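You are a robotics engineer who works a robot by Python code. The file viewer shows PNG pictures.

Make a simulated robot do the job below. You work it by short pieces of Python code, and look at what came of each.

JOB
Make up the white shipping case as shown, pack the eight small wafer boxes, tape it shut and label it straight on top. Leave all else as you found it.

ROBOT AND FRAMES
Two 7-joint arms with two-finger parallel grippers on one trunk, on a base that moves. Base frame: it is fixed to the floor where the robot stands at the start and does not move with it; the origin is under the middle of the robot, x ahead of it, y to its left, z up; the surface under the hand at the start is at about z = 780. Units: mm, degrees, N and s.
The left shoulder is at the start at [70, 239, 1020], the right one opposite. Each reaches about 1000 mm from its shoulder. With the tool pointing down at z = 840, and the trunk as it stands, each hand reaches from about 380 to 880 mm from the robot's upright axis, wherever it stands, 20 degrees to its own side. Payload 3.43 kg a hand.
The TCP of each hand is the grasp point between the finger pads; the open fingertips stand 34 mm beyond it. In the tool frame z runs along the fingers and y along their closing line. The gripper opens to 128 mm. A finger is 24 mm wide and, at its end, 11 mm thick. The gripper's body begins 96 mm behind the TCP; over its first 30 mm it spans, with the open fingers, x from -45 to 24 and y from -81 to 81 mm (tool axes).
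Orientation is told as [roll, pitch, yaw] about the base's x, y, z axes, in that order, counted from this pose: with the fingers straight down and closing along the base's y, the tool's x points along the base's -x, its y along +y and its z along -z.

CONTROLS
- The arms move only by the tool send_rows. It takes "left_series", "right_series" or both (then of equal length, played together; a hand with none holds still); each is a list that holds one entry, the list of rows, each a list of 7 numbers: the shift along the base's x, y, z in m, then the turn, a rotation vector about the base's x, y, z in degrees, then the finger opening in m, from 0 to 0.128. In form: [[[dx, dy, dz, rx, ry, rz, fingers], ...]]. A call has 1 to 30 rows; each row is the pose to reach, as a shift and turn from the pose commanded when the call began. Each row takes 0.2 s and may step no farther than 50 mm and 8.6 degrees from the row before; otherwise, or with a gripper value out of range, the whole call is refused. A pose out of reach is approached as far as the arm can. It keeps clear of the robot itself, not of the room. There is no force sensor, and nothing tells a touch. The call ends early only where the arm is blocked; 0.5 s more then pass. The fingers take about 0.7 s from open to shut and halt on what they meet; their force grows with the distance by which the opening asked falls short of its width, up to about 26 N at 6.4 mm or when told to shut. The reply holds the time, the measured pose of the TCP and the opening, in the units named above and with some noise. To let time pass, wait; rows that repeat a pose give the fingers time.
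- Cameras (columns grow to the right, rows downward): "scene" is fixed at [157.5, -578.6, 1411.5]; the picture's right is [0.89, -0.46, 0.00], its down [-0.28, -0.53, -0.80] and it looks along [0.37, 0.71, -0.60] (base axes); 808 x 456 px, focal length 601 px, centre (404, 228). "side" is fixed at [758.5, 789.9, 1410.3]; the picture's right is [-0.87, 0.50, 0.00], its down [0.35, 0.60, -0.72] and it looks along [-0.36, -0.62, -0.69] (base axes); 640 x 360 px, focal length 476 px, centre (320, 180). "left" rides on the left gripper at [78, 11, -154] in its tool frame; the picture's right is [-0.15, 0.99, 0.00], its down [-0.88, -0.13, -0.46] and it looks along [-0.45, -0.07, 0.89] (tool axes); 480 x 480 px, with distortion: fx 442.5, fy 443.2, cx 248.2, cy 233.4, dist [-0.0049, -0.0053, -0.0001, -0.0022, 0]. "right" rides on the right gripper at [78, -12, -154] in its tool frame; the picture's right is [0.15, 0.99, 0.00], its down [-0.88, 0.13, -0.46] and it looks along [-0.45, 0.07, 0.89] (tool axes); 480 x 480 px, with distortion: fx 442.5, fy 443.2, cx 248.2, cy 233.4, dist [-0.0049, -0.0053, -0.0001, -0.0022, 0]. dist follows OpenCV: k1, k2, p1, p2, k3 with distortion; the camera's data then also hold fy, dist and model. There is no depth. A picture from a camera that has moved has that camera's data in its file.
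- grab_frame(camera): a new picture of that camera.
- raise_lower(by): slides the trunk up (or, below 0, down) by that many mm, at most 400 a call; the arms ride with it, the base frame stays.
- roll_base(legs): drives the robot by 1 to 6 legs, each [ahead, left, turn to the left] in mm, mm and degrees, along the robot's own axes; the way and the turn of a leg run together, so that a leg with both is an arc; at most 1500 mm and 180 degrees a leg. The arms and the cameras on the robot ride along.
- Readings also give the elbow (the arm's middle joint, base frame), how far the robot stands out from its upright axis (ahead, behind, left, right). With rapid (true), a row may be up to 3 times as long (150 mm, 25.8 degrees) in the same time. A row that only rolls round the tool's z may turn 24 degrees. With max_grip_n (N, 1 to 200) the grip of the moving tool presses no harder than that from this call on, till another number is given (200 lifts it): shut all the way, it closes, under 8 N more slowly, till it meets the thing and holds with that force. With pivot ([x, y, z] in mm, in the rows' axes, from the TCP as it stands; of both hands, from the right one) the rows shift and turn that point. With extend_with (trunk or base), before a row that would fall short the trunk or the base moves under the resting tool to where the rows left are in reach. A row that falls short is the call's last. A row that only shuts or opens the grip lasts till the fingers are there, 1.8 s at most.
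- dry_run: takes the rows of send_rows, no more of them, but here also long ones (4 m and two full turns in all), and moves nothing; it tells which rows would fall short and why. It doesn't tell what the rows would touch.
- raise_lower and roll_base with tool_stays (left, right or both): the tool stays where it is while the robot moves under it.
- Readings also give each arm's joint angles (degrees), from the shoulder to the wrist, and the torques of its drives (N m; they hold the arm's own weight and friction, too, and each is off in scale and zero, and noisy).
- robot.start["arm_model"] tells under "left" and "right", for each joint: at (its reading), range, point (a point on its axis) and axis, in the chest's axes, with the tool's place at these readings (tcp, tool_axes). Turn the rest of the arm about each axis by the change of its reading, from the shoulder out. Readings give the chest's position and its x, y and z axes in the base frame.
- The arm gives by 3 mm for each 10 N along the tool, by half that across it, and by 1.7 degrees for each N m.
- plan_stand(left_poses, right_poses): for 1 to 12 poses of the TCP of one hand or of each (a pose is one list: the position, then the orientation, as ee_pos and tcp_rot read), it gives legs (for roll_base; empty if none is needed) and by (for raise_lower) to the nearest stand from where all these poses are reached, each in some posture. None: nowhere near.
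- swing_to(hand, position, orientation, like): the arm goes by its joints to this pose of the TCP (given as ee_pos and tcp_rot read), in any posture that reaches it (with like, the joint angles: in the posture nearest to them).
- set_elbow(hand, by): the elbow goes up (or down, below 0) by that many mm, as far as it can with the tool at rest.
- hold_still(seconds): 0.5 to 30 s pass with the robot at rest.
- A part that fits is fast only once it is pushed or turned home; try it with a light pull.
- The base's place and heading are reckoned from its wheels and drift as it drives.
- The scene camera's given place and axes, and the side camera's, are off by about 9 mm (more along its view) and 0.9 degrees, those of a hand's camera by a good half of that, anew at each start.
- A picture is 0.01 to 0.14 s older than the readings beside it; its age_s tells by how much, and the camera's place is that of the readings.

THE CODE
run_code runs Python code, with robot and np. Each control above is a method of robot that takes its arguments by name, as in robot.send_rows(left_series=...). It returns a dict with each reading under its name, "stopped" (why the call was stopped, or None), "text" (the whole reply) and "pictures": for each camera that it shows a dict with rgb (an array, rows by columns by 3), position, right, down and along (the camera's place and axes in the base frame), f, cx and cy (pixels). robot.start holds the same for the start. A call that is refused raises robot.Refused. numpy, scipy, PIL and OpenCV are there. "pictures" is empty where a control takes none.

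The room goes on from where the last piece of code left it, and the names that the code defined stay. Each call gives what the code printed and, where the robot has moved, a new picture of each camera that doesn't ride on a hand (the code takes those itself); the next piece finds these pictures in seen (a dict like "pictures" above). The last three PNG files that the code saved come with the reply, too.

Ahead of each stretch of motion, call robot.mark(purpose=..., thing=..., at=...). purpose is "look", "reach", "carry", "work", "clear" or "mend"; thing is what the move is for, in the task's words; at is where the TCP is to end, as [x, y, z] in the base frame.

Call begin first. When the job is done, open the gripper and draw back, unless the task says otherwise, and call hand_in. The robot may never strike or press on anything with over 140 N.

Request:
begin()

```text
The code runs in /workdir/runs/start0.
t: 0.0
left_ee_pos: [452.0, 558.8, 1003.0]
left_tcp_rot: [-0.1, 0.2, 0.0]
left_gripper_width: 128.3
left_joint angles: [130.6, 78.8, -102.1, 101.2, 103.6, -115.4, 24.6]
left_joint torques: [12.05, -13.89, 7.75, -2.28, 0.08, 0.28, -0.03]
left_elbow: [159.1, 654.3, 1090.4]
right_ee_pos: [624.4, 29.4, 997.5]
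right_tcp_rot: [-0.2, 0.1, 0.0]
right_gripper_width: 128.0
right_joint angles: [100.4, 6.4, -71.1, 74.8, -84.9, 111.8, -108.9]
right_joint torques: [30.21, 0.84, 9.44, 0.54, 0.03, -0.2, -0.02]
right_elbow: [488.8, -257.5, 1107.8]
trunk travel left (down, up): [-500.0, 440.0]
robot x, y, heading: [-6.4, -1.2, -0.3]
stands out: [676.0, 299.0, 726.0, 334.0]
chest position: [3.0, 2.5, 1019.6]
chest axes: [[1.0, 0.0, -0.0037], [0.0, 1.0, -0.0022], [0.0037, 0.0022, 1.0]]
at 0 s; pictures: scene, side
```

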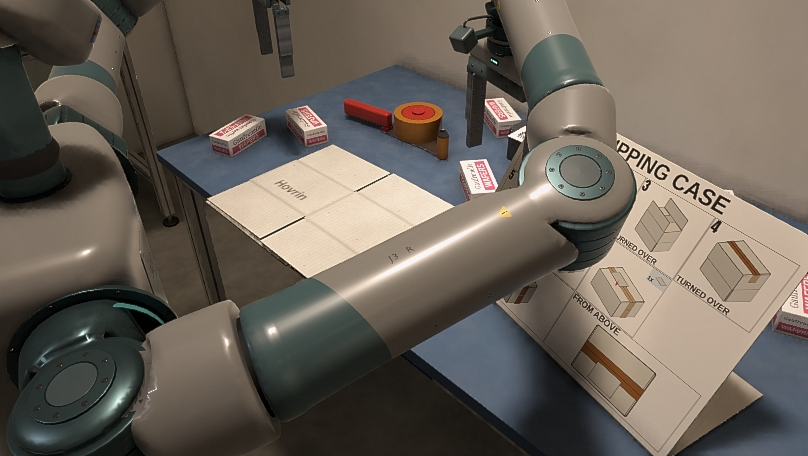

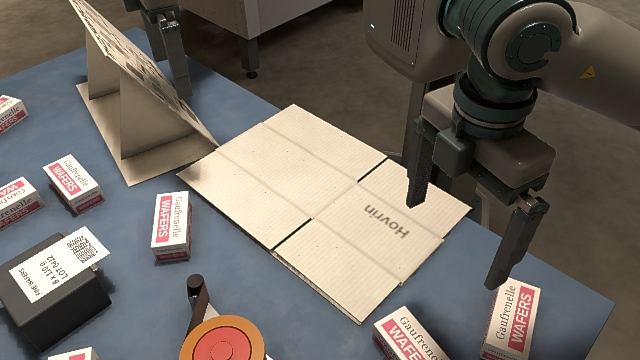

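```python
from PIL import Image
import cv2, json
print(robot.start.keys())
print(robot.start['arm_model'])
P={}
for c in ['scene','side','left','right']:
    r=robot.grab_frame(camera=c)
    P[c]=r['pictures'][c]
    print(c,{k:v for k,v in P[c].items() if k!='rgb'})
def save(p,name,s=1,crop=None):
    a=p['rgb'] if isinstance(p,dict) else p
    if crop: a=a[crop[1]:crop[3],crop[0]:crop[2]]
    a=cv2.resize(np.ascontiguousarray(a),None,fx=s,fy=s,interpolation=cv2.INTER_CUBIC)
    Image.fromarray(a).save(name)
save(P['left'],'l.png',2);save(P['right'],'r.png',2);save(P['scene'],'s.png',2)
```

```text
dict_keys(['stopped', 'text', 't', 'left_ee_pos', 'left_tcp_rot', 'left_gripper_width', 'left_joint angles', 'left_joint torques', 'left_elbow', 'right_ee_pos', 'right_tcp_rot', 'right_gripper_width', 'right_joint angles', 'right_joint torques', 'right_elbow', 'trunk travel left (down, up)', 'robot x, y, heading', 'stands out', 'chest position', 'chest axes', 'pictures', 'arm_model'])
{'left': {'at': [130.65, 78.77, -102.14, 101.18, 103.62, -115.45, 24.65], 'range': [[-66.0, 170.0], [-23.0, 147.0], [-147.0, 147.0], [2.0, 144.0], [-164.0, 164.0], [-115.0, 115.0], [-172.0, 172.0]], 'point': [[66.2, 161.1, 1.0], [66.2, 237.2, 1.1], [85.1, 363.2, 17.8], [157.4, 651.0, 71.9], [255.7, 640.5, 125.7], [442.9, 554.0, 225.0], [443.3, 554.2, 170.0]], 'axis': [[0.0, -1.0, -0.0022], [-0.6542, -0.0017, 0.7563], [-0.1472, -0.9806, -0.1295], [0.4835, 0.0429, -0.8743], [-0.8179, 0.3779, -0.4338], [-0.4169, -0.9089, -0.0058], [-0.0066, -0.0033, 1.0]], 'slides': [False, False, False, False, False, False, False], 'tcp': [444.5, 554.8, -11.0], 'tool_axes': [[-1.0, -0.0001, -0.0066], [-0.0001, 1.0, 0.0033], [0.0066, 0.0033, -1.0]]}, 'right': {'at': [100.44, 6.41, -71.08, 74.83, -84.85, 111.81, -108.86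], 'range': [[-66.0, 170.0], [-23.0, 147.0], [-147.0, 147.0], [2.0, 144.0], [-164.0, 164.0], [-115.0, 115.0], [-172.0, 172.0]], 'point': [[66.2, -165.5, 0.2], [66.2, -241.7, 0.1], [191.7, -256.1, 23.7], [486.0, -259.0, 89.8], [548.5, -176.0, 133.2], [616.6, 24.8, 219.4], [617.0, 25.0, 164.4]], 'axis': [[0.0, -1.0, -0.0022], [0.185, 0.0021, -0.9827], [0.9766, -0.112, 0.1836], [-0.2105, -0.3242, 0.9223], [0.2978, 0.8773, 0.3764], [-0.9463, 0.3233, -0.005], [0.0064, 0.0033, -1.0]], 'slides': [False, False, False, False, False, False, False], 'tcp': [618.1, 25.6, -16.6], 'tool_axes': [[-1.0, 0.0, -0.0064], [0.0, 1.0, 0.0033], [0.0064, 0.0033, -1.0]]}}
scene {'position': array([ 157.5, -578.6, 1411.5]), 'right': array([ 0.8877, -0.4604,  0.    ]), 'down': array([-0.2752, -0.5306, -0.8017]), 'along': array([ 0.3691,  0.7117, -0.5977]), 'f': 601.1, 'cx': 404.0, 'cy': 228.0, 'age_s': 0.025}
side {'position': array([ 758.5,  789.9, 1410.3]), 'right': array([-0.8666,  0.499 ,  0.    ]), 'down': array([ 0.3466,  0.6018, -0.7195]), 'along': array([-0.3591, -0.6235, -0.6945]), 'f': 476.5, 'cx': 320.0, 'cy': 180.0, 'age_s': 0.036}
left {'position': array([ 372.9,  570.7, 1156.4]), 'right': array([ 0.1442,  0.9895, -0.0024]), 'down': array([ 0.8803, -0.1272,  0.457 ]), 'along': array([ 0.4519, -0.068 , -0.8895]), 'f': 442.5, 'cx': 248.2, 'cy': 233.4, 'fy': 443.2, 'dist': array([-0.0049, -0.0053, -0.0001, -0.0022,  0.    ]), 'model': 'radial', 'age_s': 0.043}
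right {'position': array([ 548.2,   18.3, 1152.1]), 'right': array([-1.474e-01,  9.890e-01, -8.000e-04]), 'down': array([0.8804, 0.1316, 0.4555]), 'along': array([ 0.4507,  0.0664, -0.8903]), 'f': 442.5, 'cx': 248.2, 'cy': 233.4, 'fy': 443.2, 'dist': array([-0.0049, -0.0053, -0.0001, -0.0022,  0.    ]), 'model': 'radial', 'age_s': 0.05}
at 0 s; pictures: l.png, r.png, s.png
```

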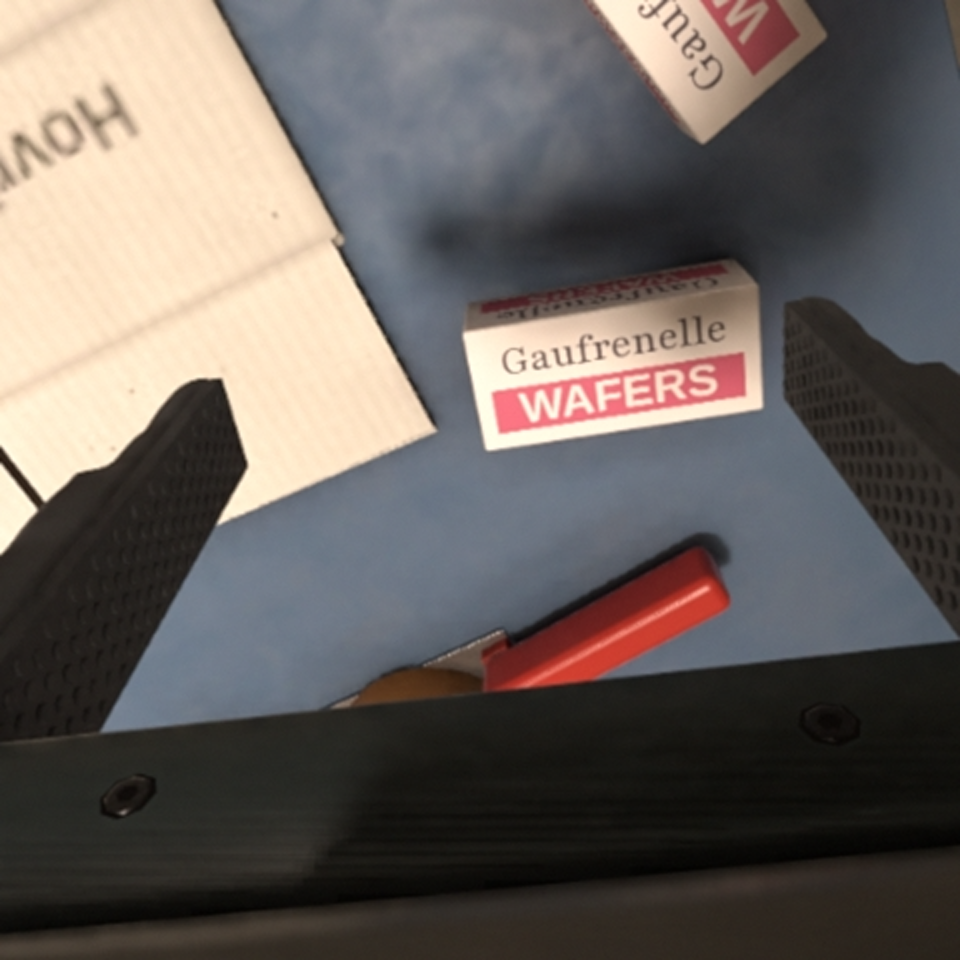

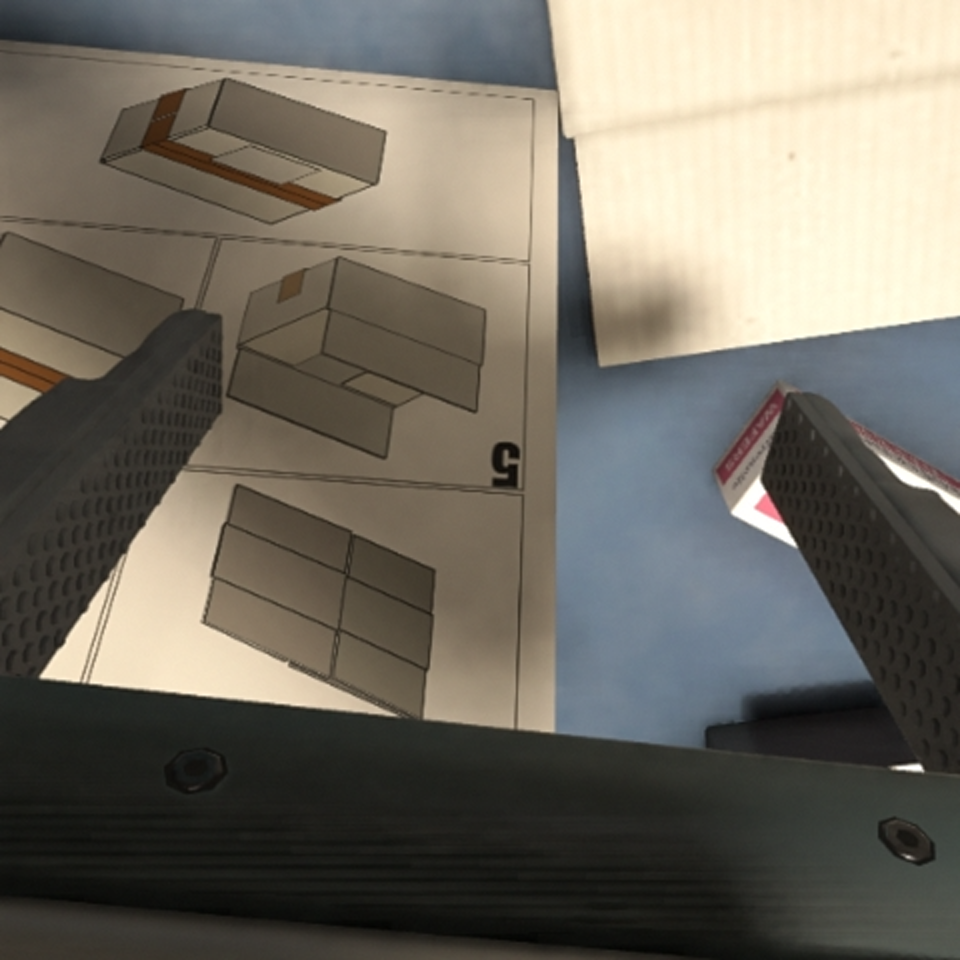

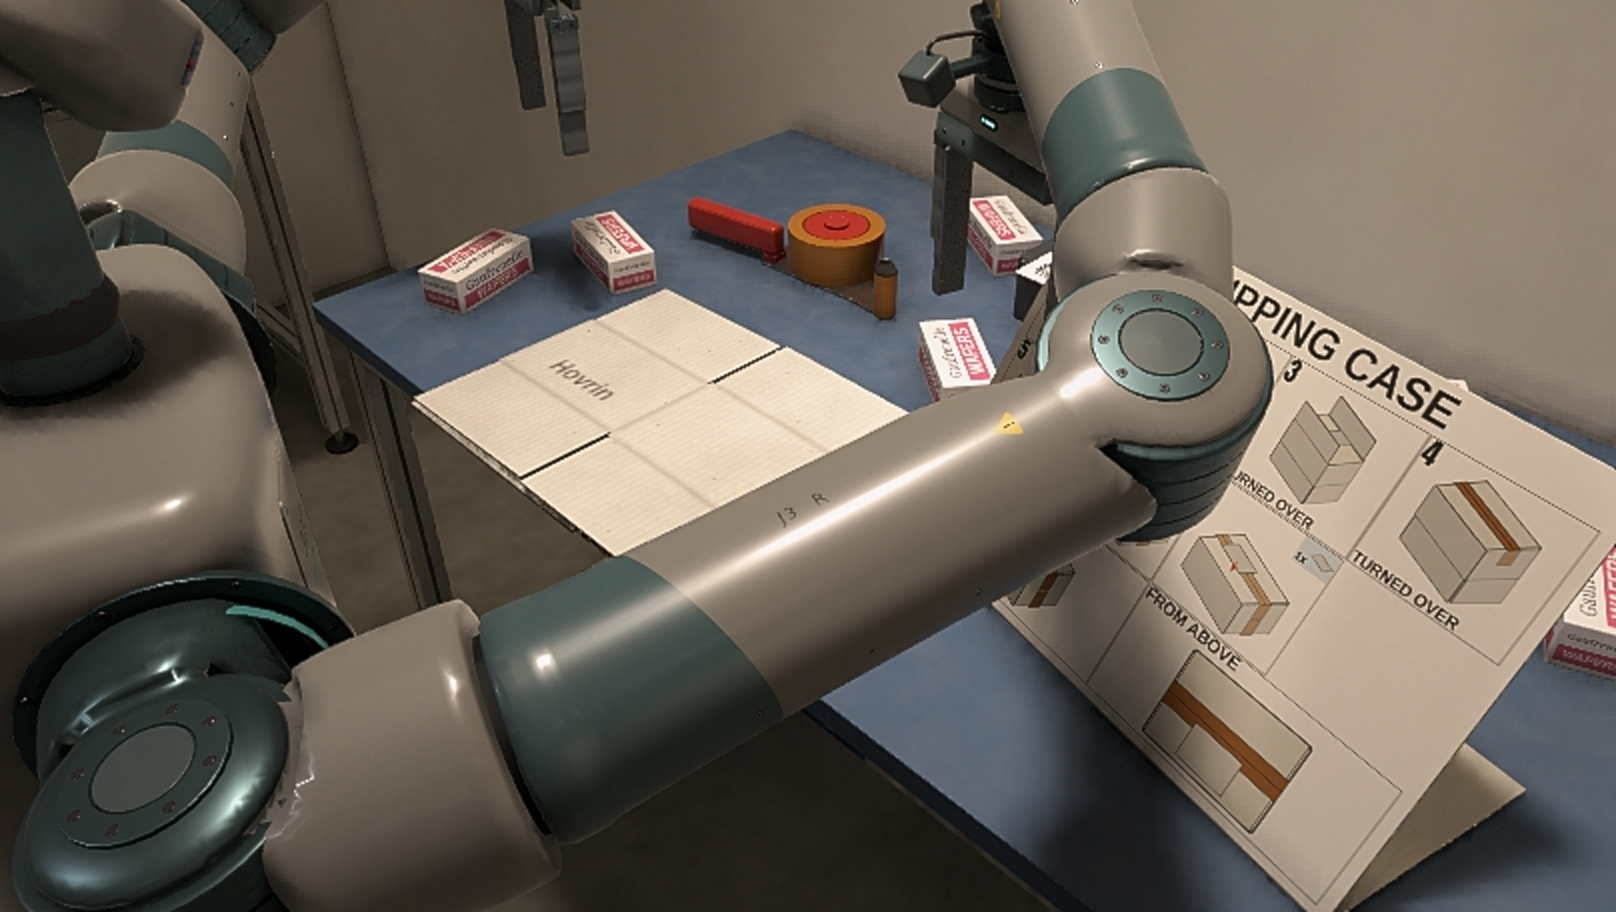

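```python
def ray(p,u,v):
    if 'dist' in p:
        K=np.array([[p['f'],0,p['cx']],[0,p['fy'],p['cy']],[0,0,1]])
        x,y=cv2.undistortPoints(np.array([[[u,v]]],float),K,np.array(p['dist'],float))[0,0]
    else:
        x=(u-p['cx'])/p['f'];y=(v-p['cy'])/p['f']
    d=np.array(p['along'])+x*np.array(p['right'])+y*np.array(p['down'])
    return np.array(p['position'],float),d/np.linalg.norm(d)
def onz(p,u,v,z=780):
    o,d=ray(p,u,v); return o+d*(z-o[2])/d[2]
def proj(p,X):
    X=np.atleast_2d(np.array(X,float))-p['position']
    c=np.stack([X@p['right'],X@p['down'],X@p['along']],1)
    x=c[:,0]/c[:,2];y=c[:,1]/c[:,2]
    if 'dist' in p:
        k1,k2,p1,p2,k3=p['dist'];r2=x*x+y*y;f=1+k1*r2+k2*r2*r2
        x,y=x*f+2*p1*x*y+p2*(r2+2*x*x),y*f+p1*(r2+2*y*y)+2*p2*x*y
    return np.stack([p['cx']+p['f']*x,p['cy']+p.get('fy',p['f'])*y],1).squeeze()
def tri(*obs):
    A=np.zeros((3,3));b=np.zeros(3);L=[]
    for p,u,v in obs:
        o,d=ray(p,u,v);M=np.eye(3)-np.outer(d,d);A+=M;b+=M@o;L.append((M,o))
    X=np.linalg.solve(A,b)
    return X,[round(float(np.linalg.norm(M@(X-o))),1) for M,o in L]
np.set_printoptions(precision=1,suppress=True)
def topview(p,z=780,x=(250,1100),y=(-600,800),s=1.0):
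    # image up = +x, left = +y
    xs=np.arange(x[1],x[0],-1/s);ys=np.arange(y[1],y[0],-1/s)
    X,Y=np.meshgrid(xs,ys,indexing='ij')
    uv=proj(p,np.stack([X.ravel(),Y.ravel(),np.full(X.size,z)],1)).astype(np.float32)
    im=cv2.remap(p['rgb'],uv[:,0].reshape(X.shape),uv[:,1].reshape(X.shape),cv2.INTER_CUBIC)
    im=np.ascontiguousarray(im)
    for gx in range(int(np.ceil(x[0]/100))*100,x[1],100):
        r=int((x[1]-gx)*s);cv2.line(im,(0,r),(im.shape[1],r),(0,255,0),1);cv2.putText(im,str(gx),(2,r-2),0,0.45,(255,255,0),1)
    for gy in range(int(np.ceil(y[0]/100))*100,y[1],100):
        c=int((y[1]-gy)*s);cv2.line(im,(c,0),(c,im.shape[0]),(0,255,0),1);cv2.putText(im,str(gy),(c+2,12),0,0.45,(255,255,0),1)
    return im
save(P['side'],'d.png',2.5)
save(topview(P['scene']),'t1.png');save(topview(P['side']),'t2.png')
```

```text
at 0 s; pictures: d.png, t1.png, t2.png
```

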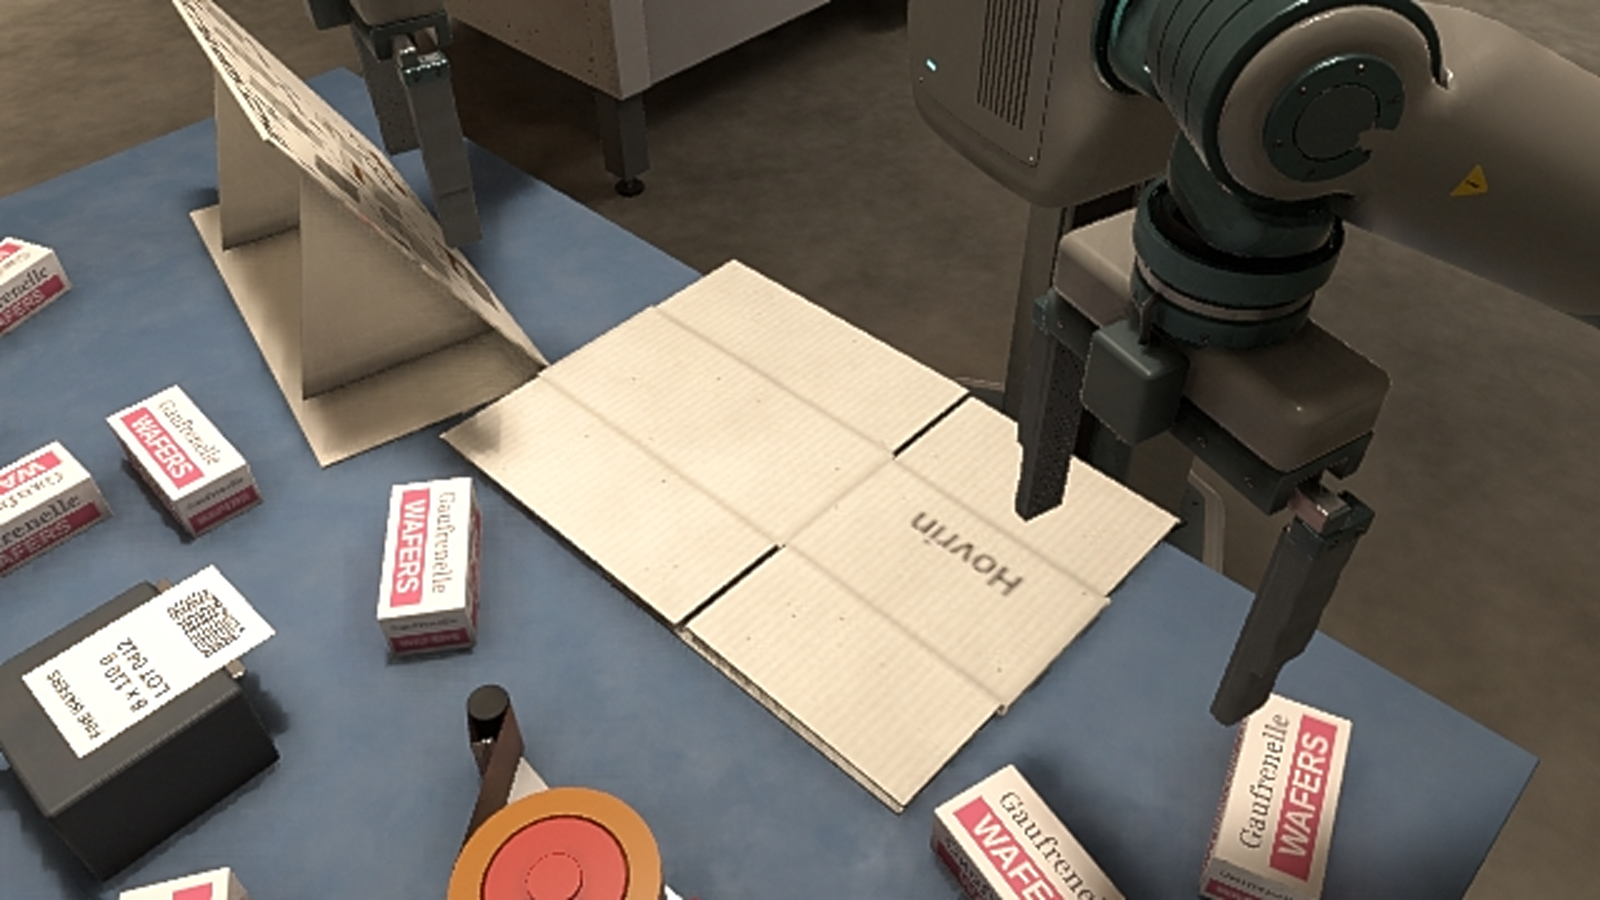

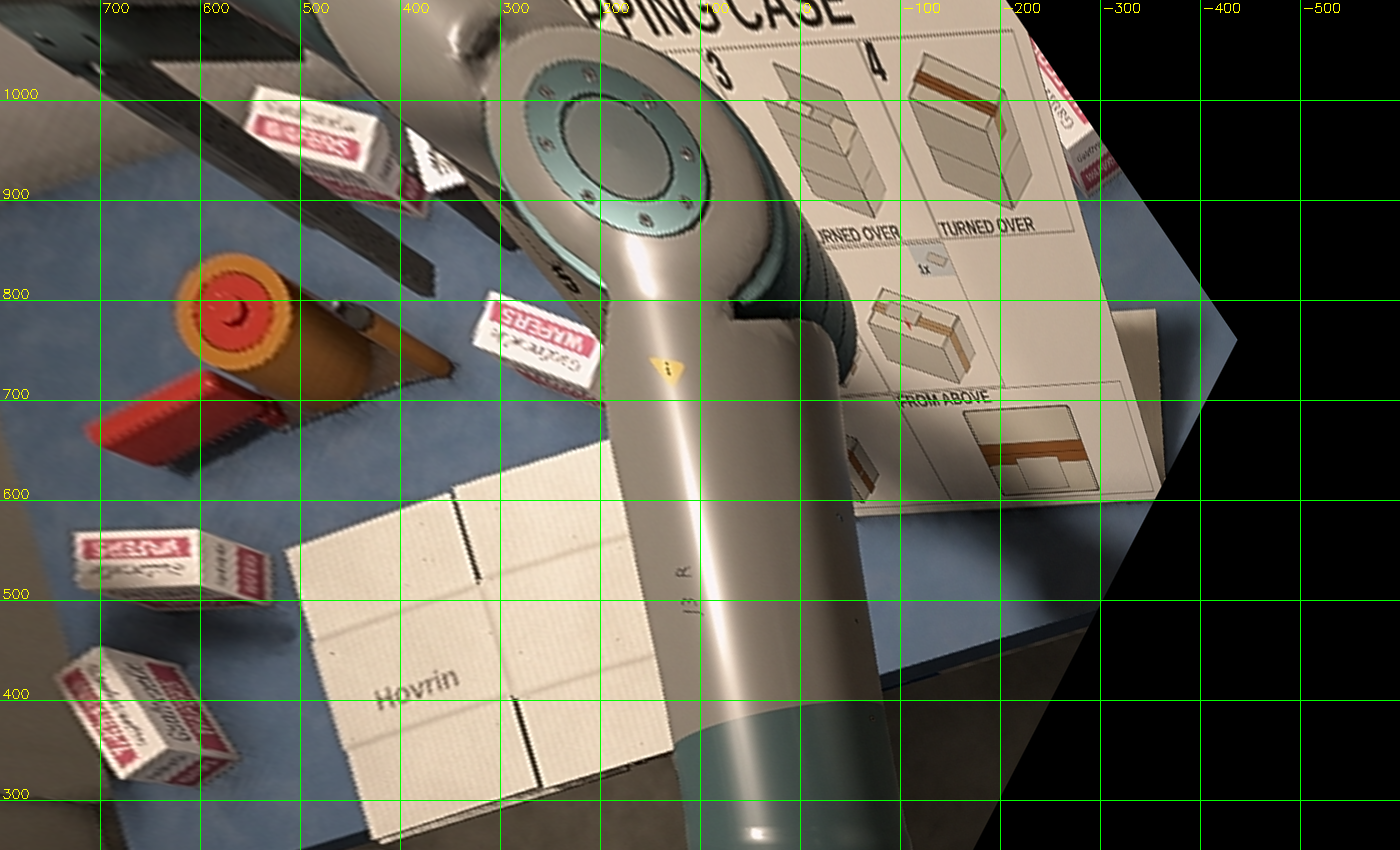

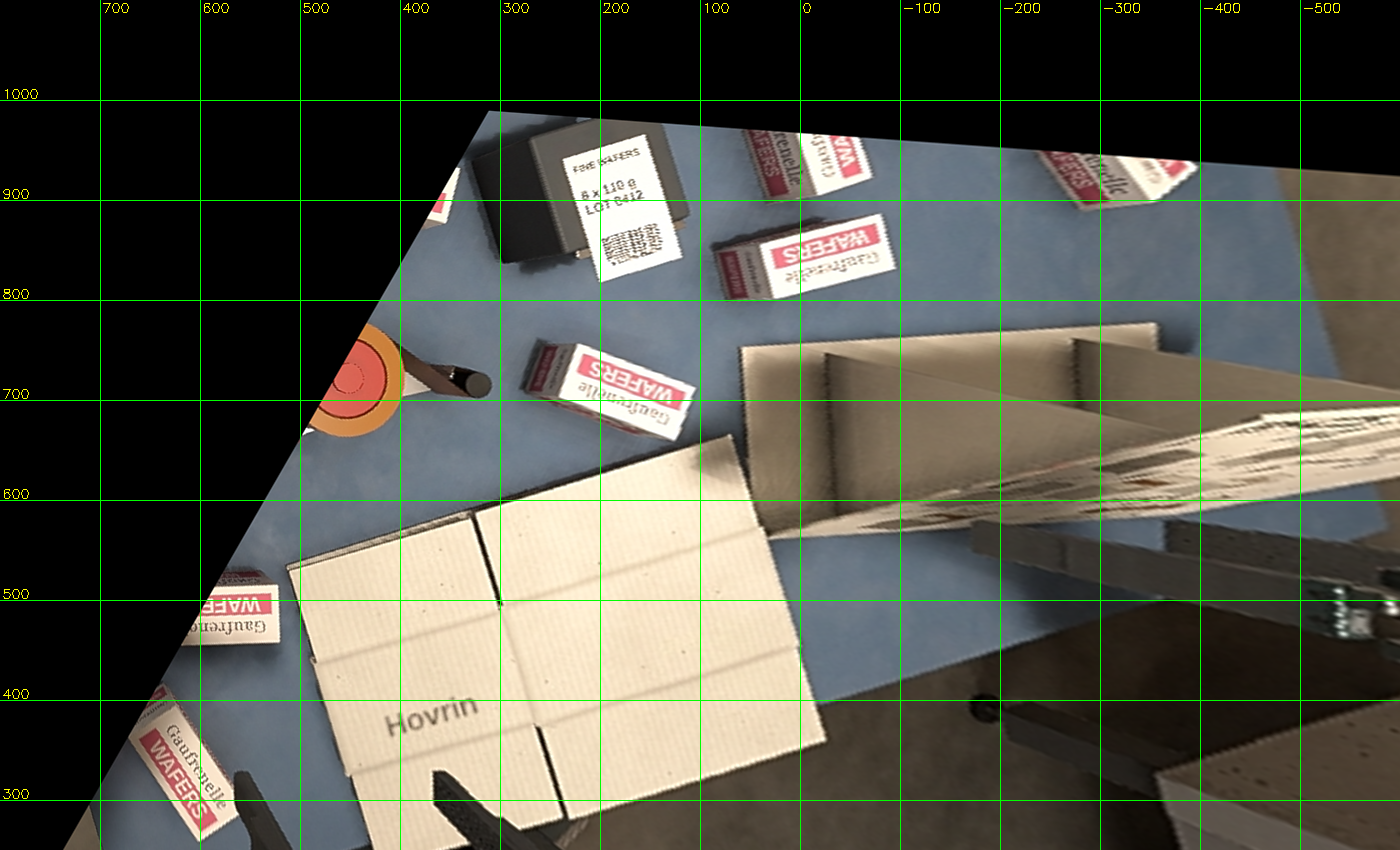

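```python
def avg(c,n=6):
    ps=[robot.grab_frame(camera=c)['pictures'][c] for _ in range(n)]
    p=dict(ps[-1]);p['rgb']=np.mean([q['rgb'] for q in ps],0).round().astype(np.uint8)
    for k in ['position','right','down','along']:
        p[k]=np.mean([q[k] for q in ps],0)
    return p
P0={c:avg(c) for c in ['scene','side','left','right']}
save(P0['scene'],'a.png',8,(330,85,470,175))
save(P0['side'],'b.png',6,(0,210,290,360))
save(P0['scene'],'c.png',4,(480,130,808,456))
```

```text
at 0 s; pictures: a.png, b.png, c.png
```

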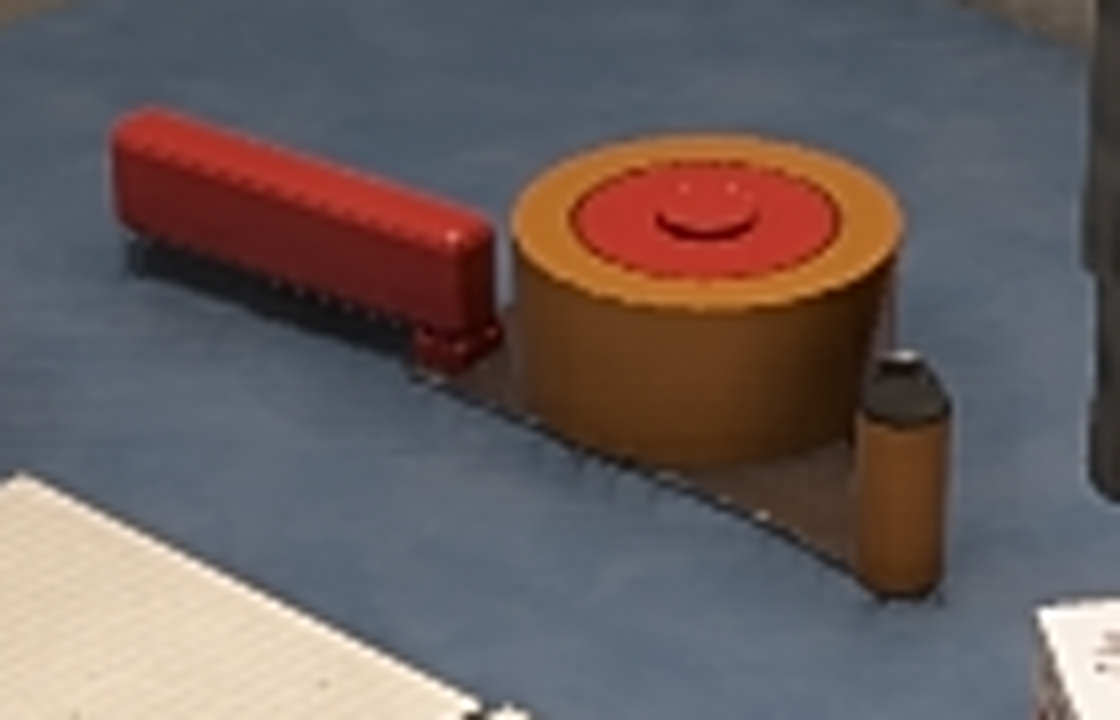

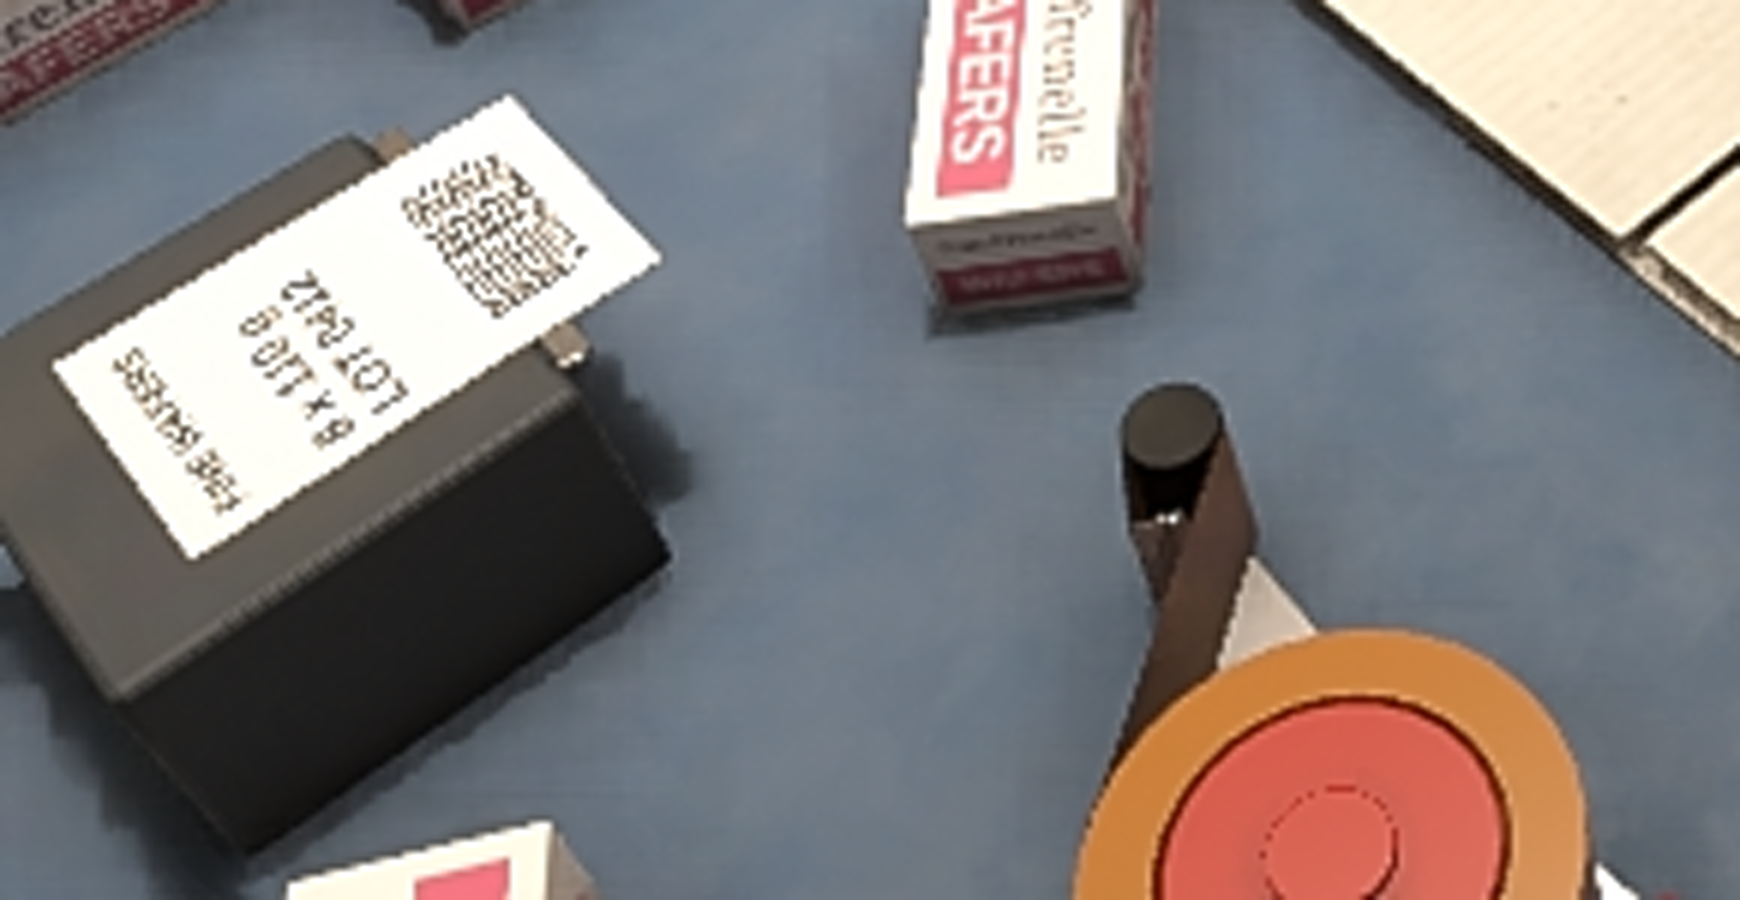

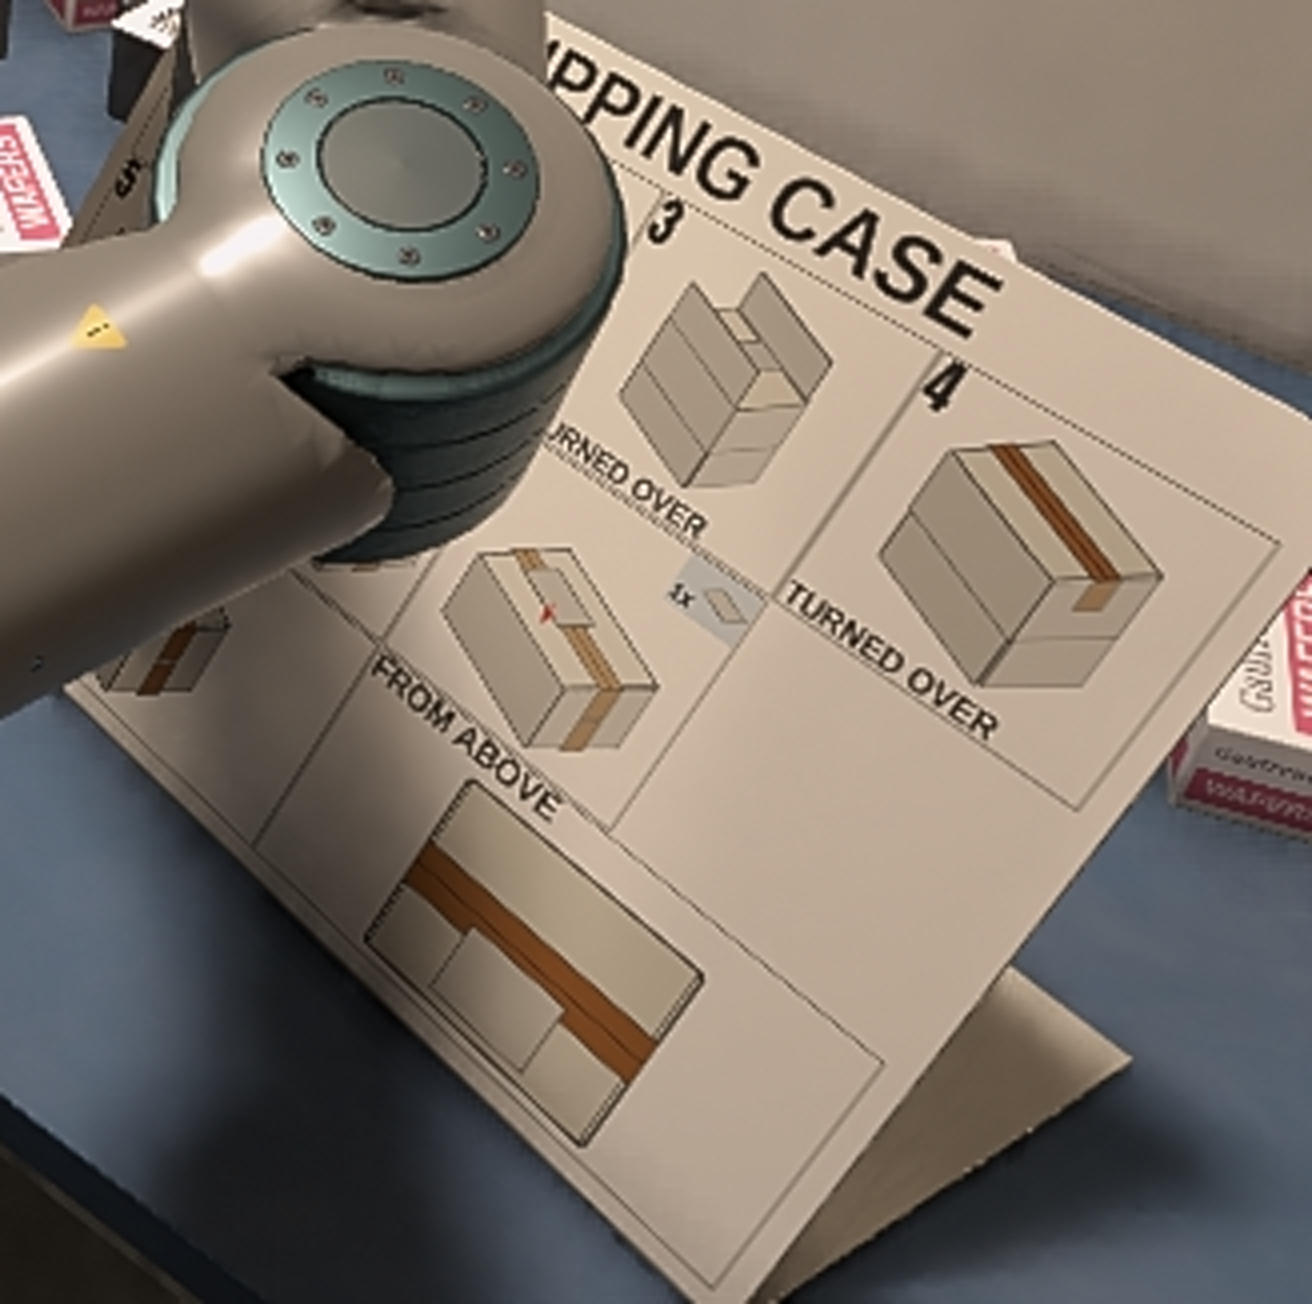

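```python
save(P0['side'],'a.png',8,(165,160,385,335))
save(P0['scene'],'b.png',10,(195,185,325,290))
save(P0['side'],'c.png',8,(330,140,490,335))
```

```text
at 0 s; pictures: a.png, b.png, c.png
```

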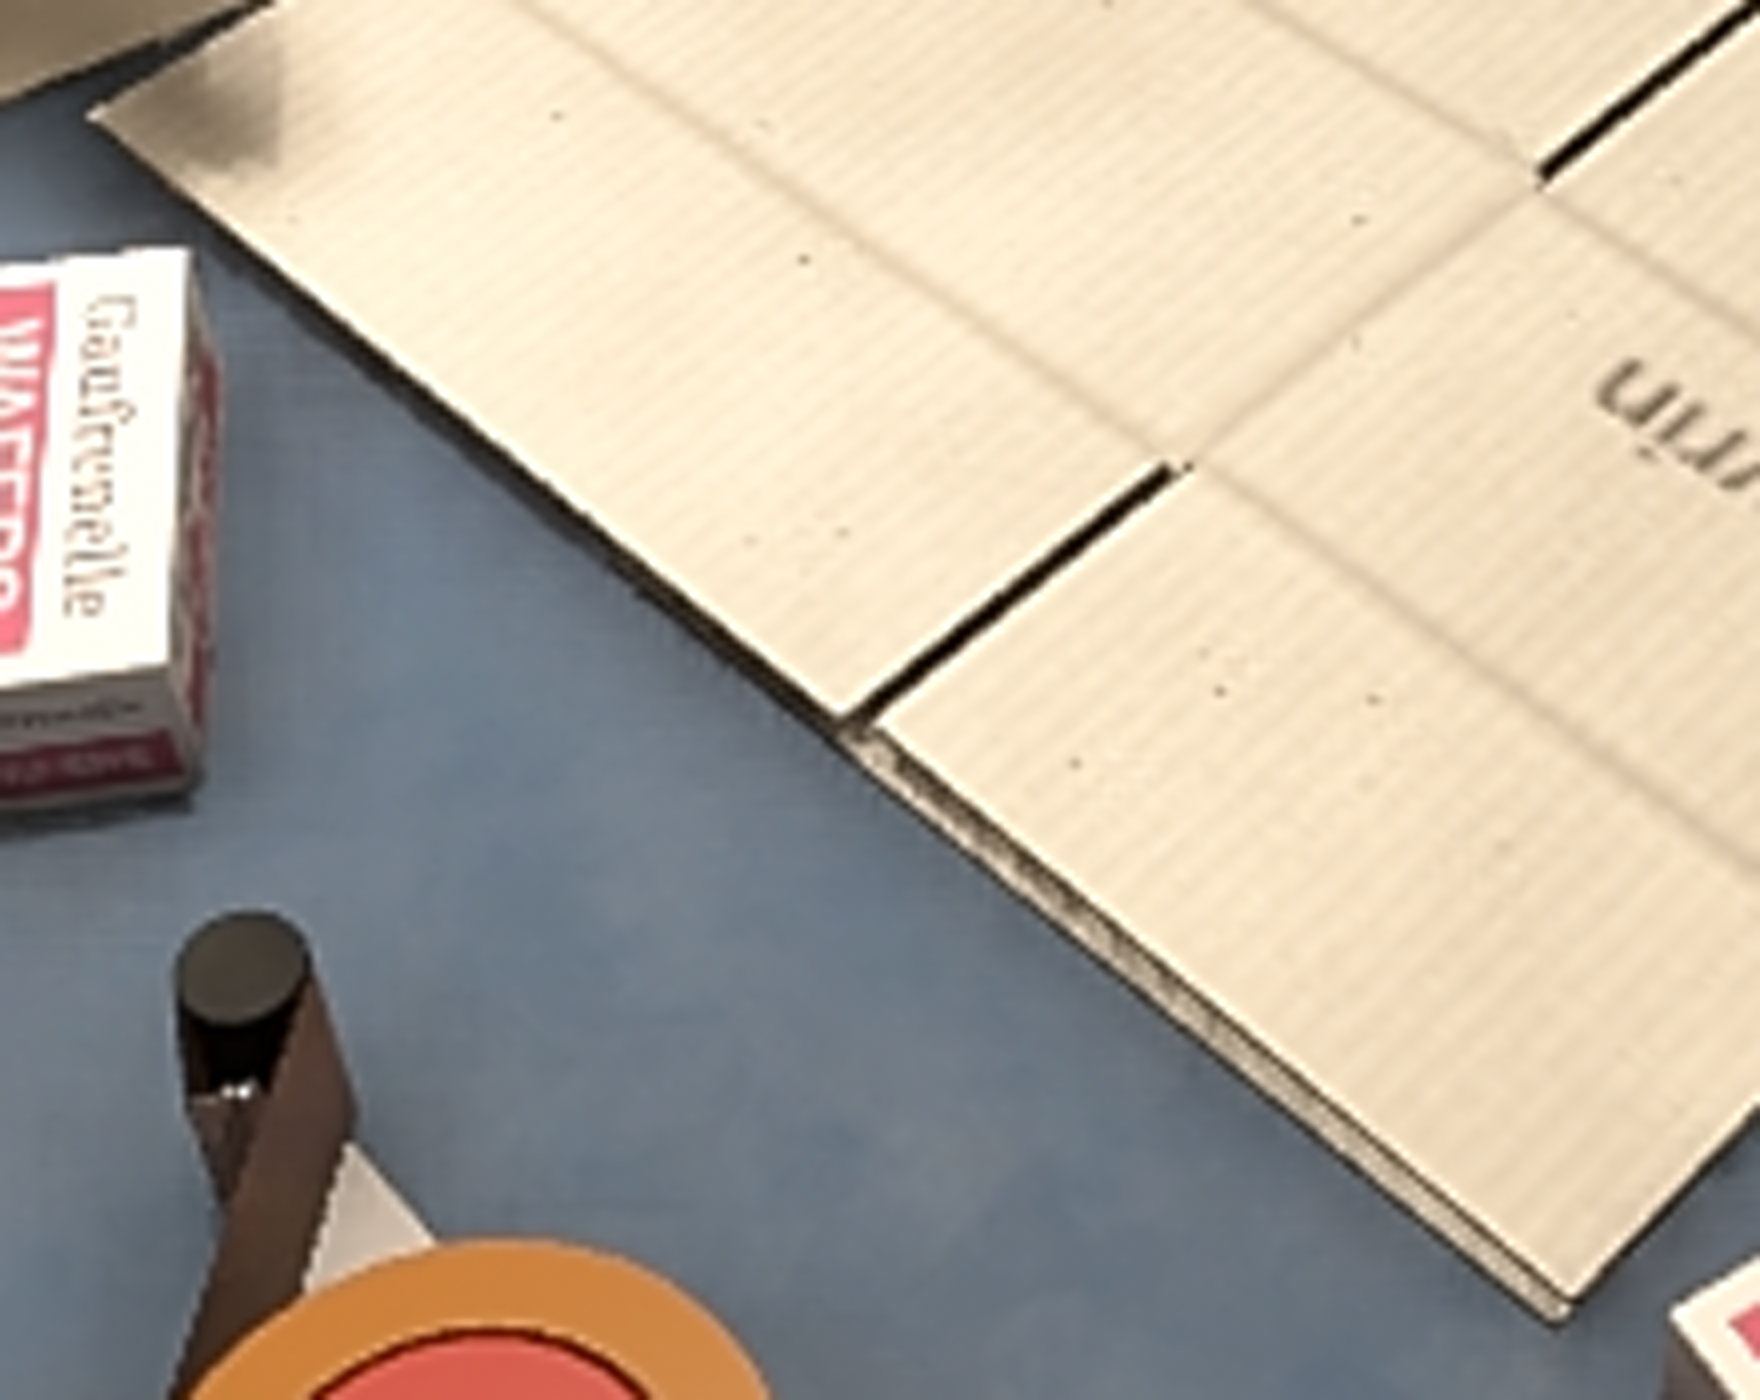

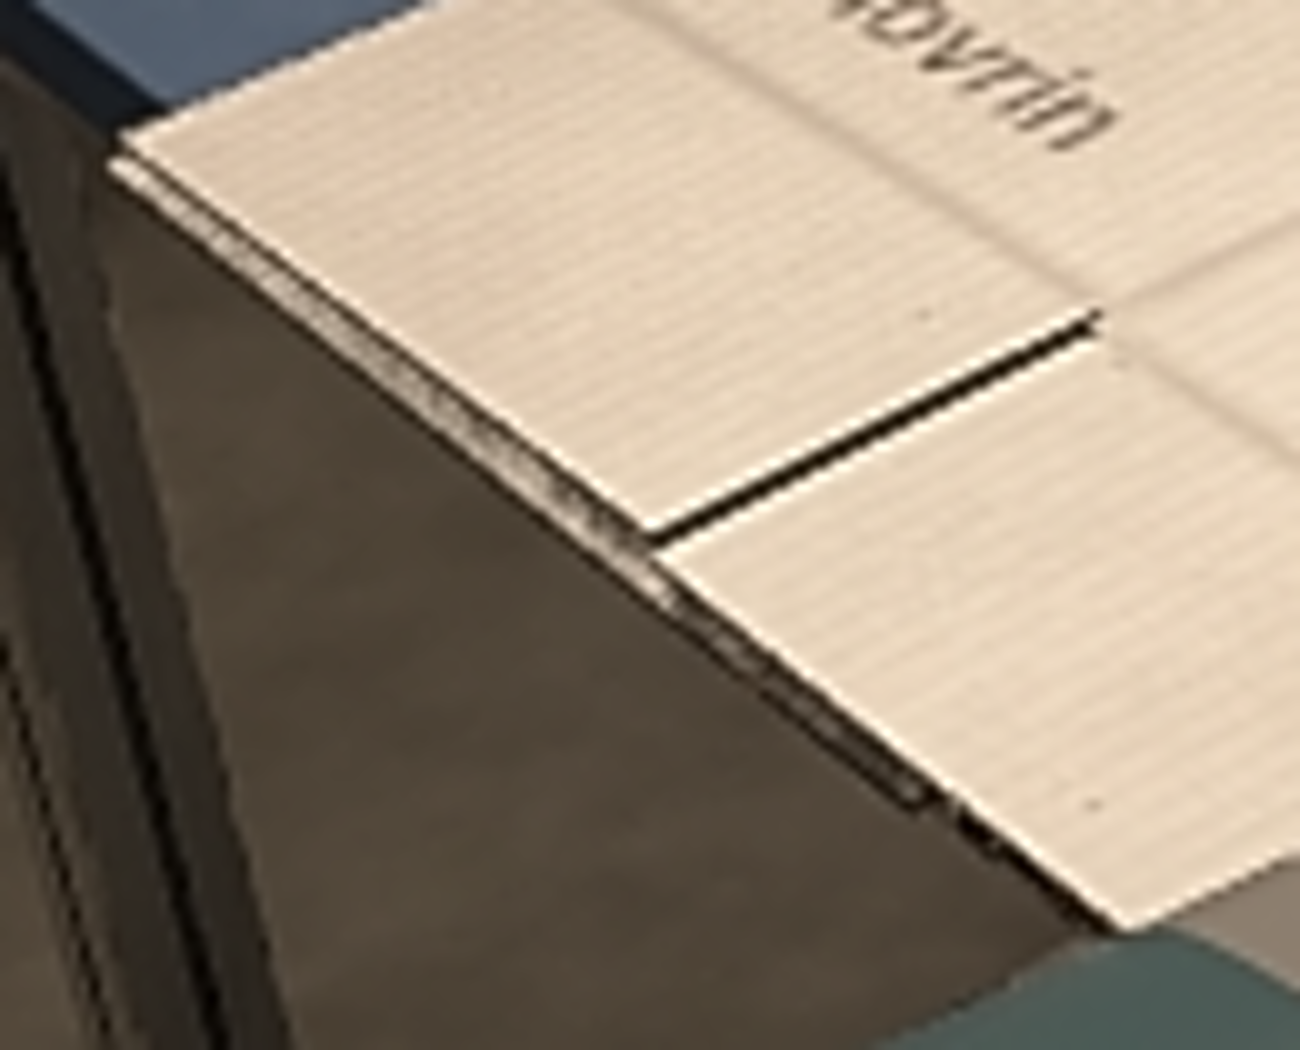

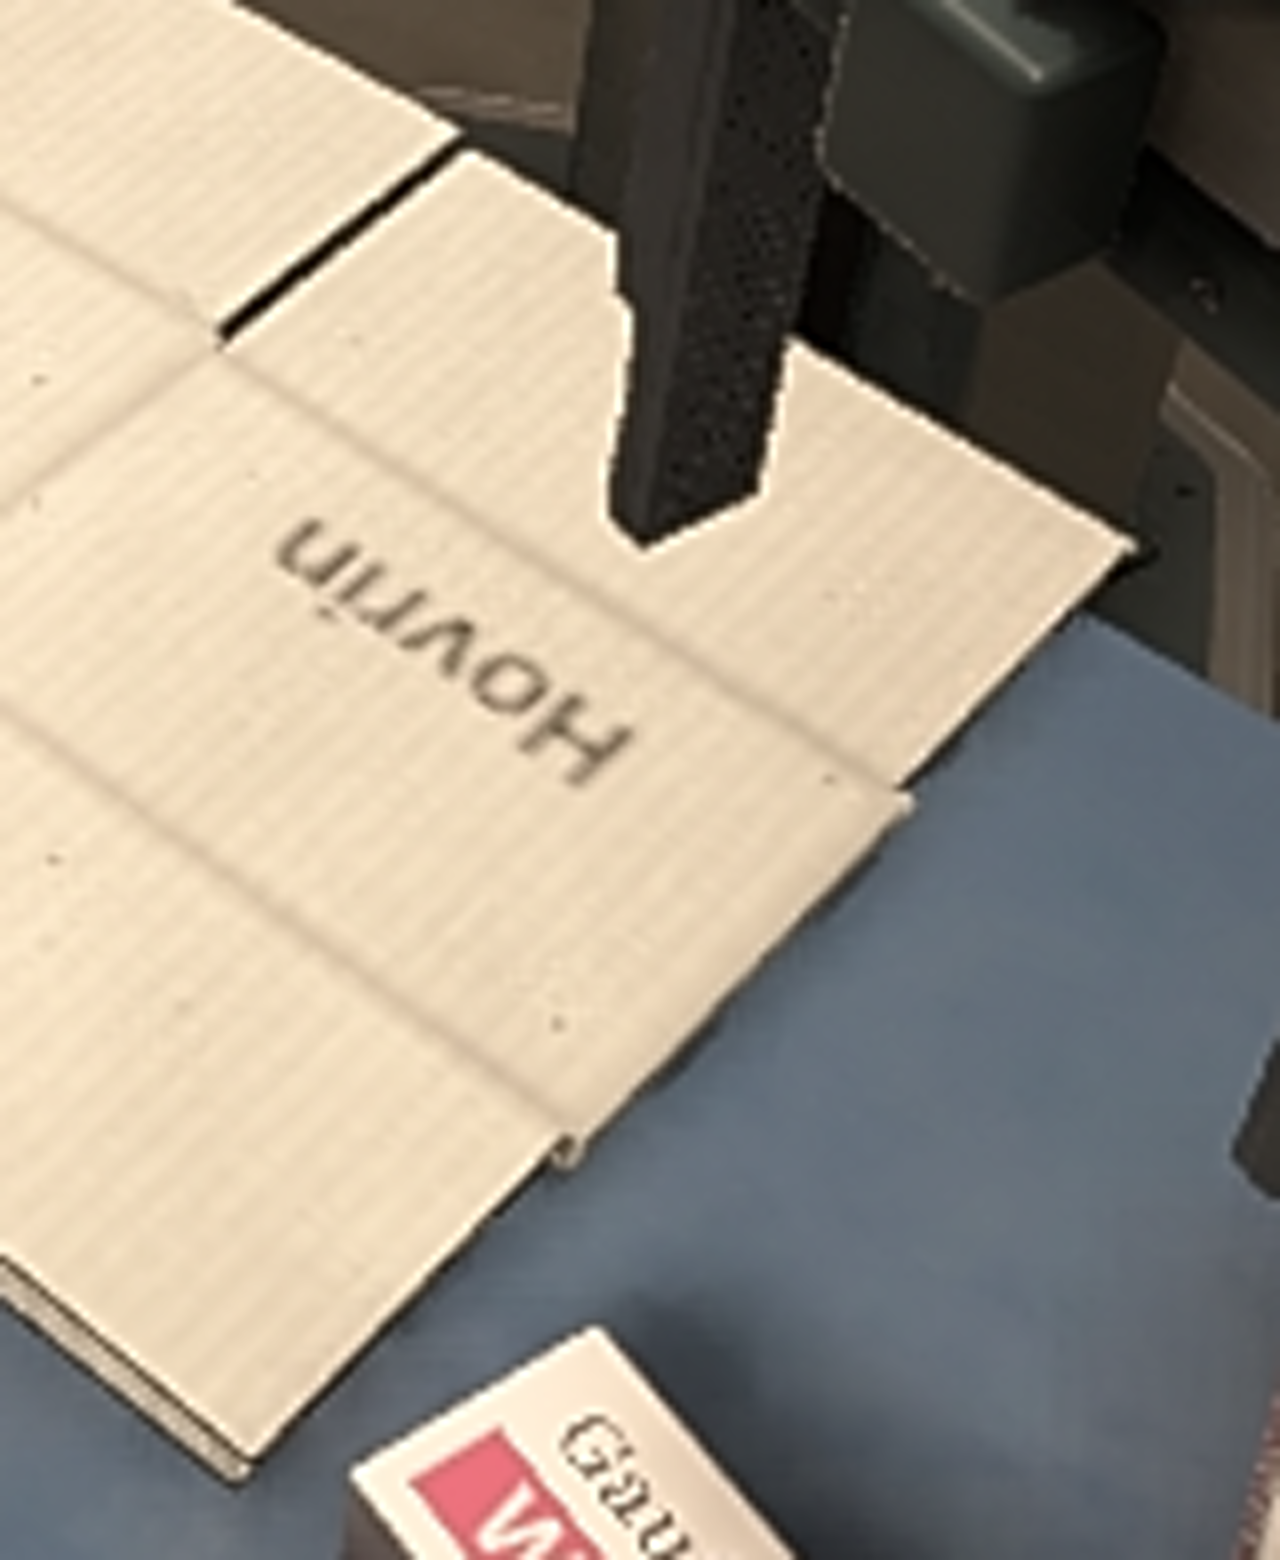

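```python
import time
from scipy.spatial.transform import Rotation as Rot
from scipy.optimize import least_squares
R0=np.diag([-1.,1,-1])
def rpy2R(r): return Rot.from_euler('xyz',r,degrees=True).as_matrix()@R0
def R2rpy(R): return Rot.from_matrix(R@R0.T).as_euler('xyz',degrees=True)
def rv(v): return Rot.from_rotvec(np.radians(v)).as_matrix()
def Rx(a): return rv([a,0,0])
def Ry(a): return rv([0,a,0])
def Rz(a): return rv([0,0,a])
r=robot.grab_frame(camera='left');print(r['text']);print(r.keys())
st=robot.start
for h in ['left','right']:
    R=rpy2R(st[h+'_tcp_rot']);p=np.array(st[h+'_ee_pos'])
    pts=[p+R@np.array([x,y,34]) for y in (-64,64) for x in (12,-12)]
    print(h,proj(P0[h],pts)*2)
    print(' scene',proj(P0['scene'],pts),'\n side',proj(P0['side'],pts))
    print(R.T@(P0[h]['position']-p))
save(P0['left'],'a.png',8,(60,160,150,260));save(P0['left'],'b.png',8,(370,130,470,230))
save(P0['scene'],'c.png',10,(240,0,310,90))
```

```text
taken
dict_keys(['stopped', 'text', 'taken', 'pictures'])
left [[210.9 392.4]
 [240.  484.1]
 [777.3 314.4]
 [777.3 413.8]]
 scene [[274.8  72.7]
 [287.   70.5]
 [255.4  51. ]
 [266.9  49.1]] 
 side [[421.5 203.1]
 [406.3 210.1]
 [494.8 276.7]
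 [478.6 286. ]]
[  79.6   11.6 -153.1]
right [[213.  300. ]
 [212.7 400.7]
 [779.8 380.7]
 [750.8 472.8]]
 scene [[516.1 188. ]
 [530.3 183.6]
 [466.1 147.5]
 [479.4 144. ]] 
 side [[165.2  57.4]
 [152.3  60.8]
 [187.9  91.4]
 [173.9  95.5]]
[  76.5  -11.6 -154.4]
at 0 s; pictures: a.png, b.png, c.png
```

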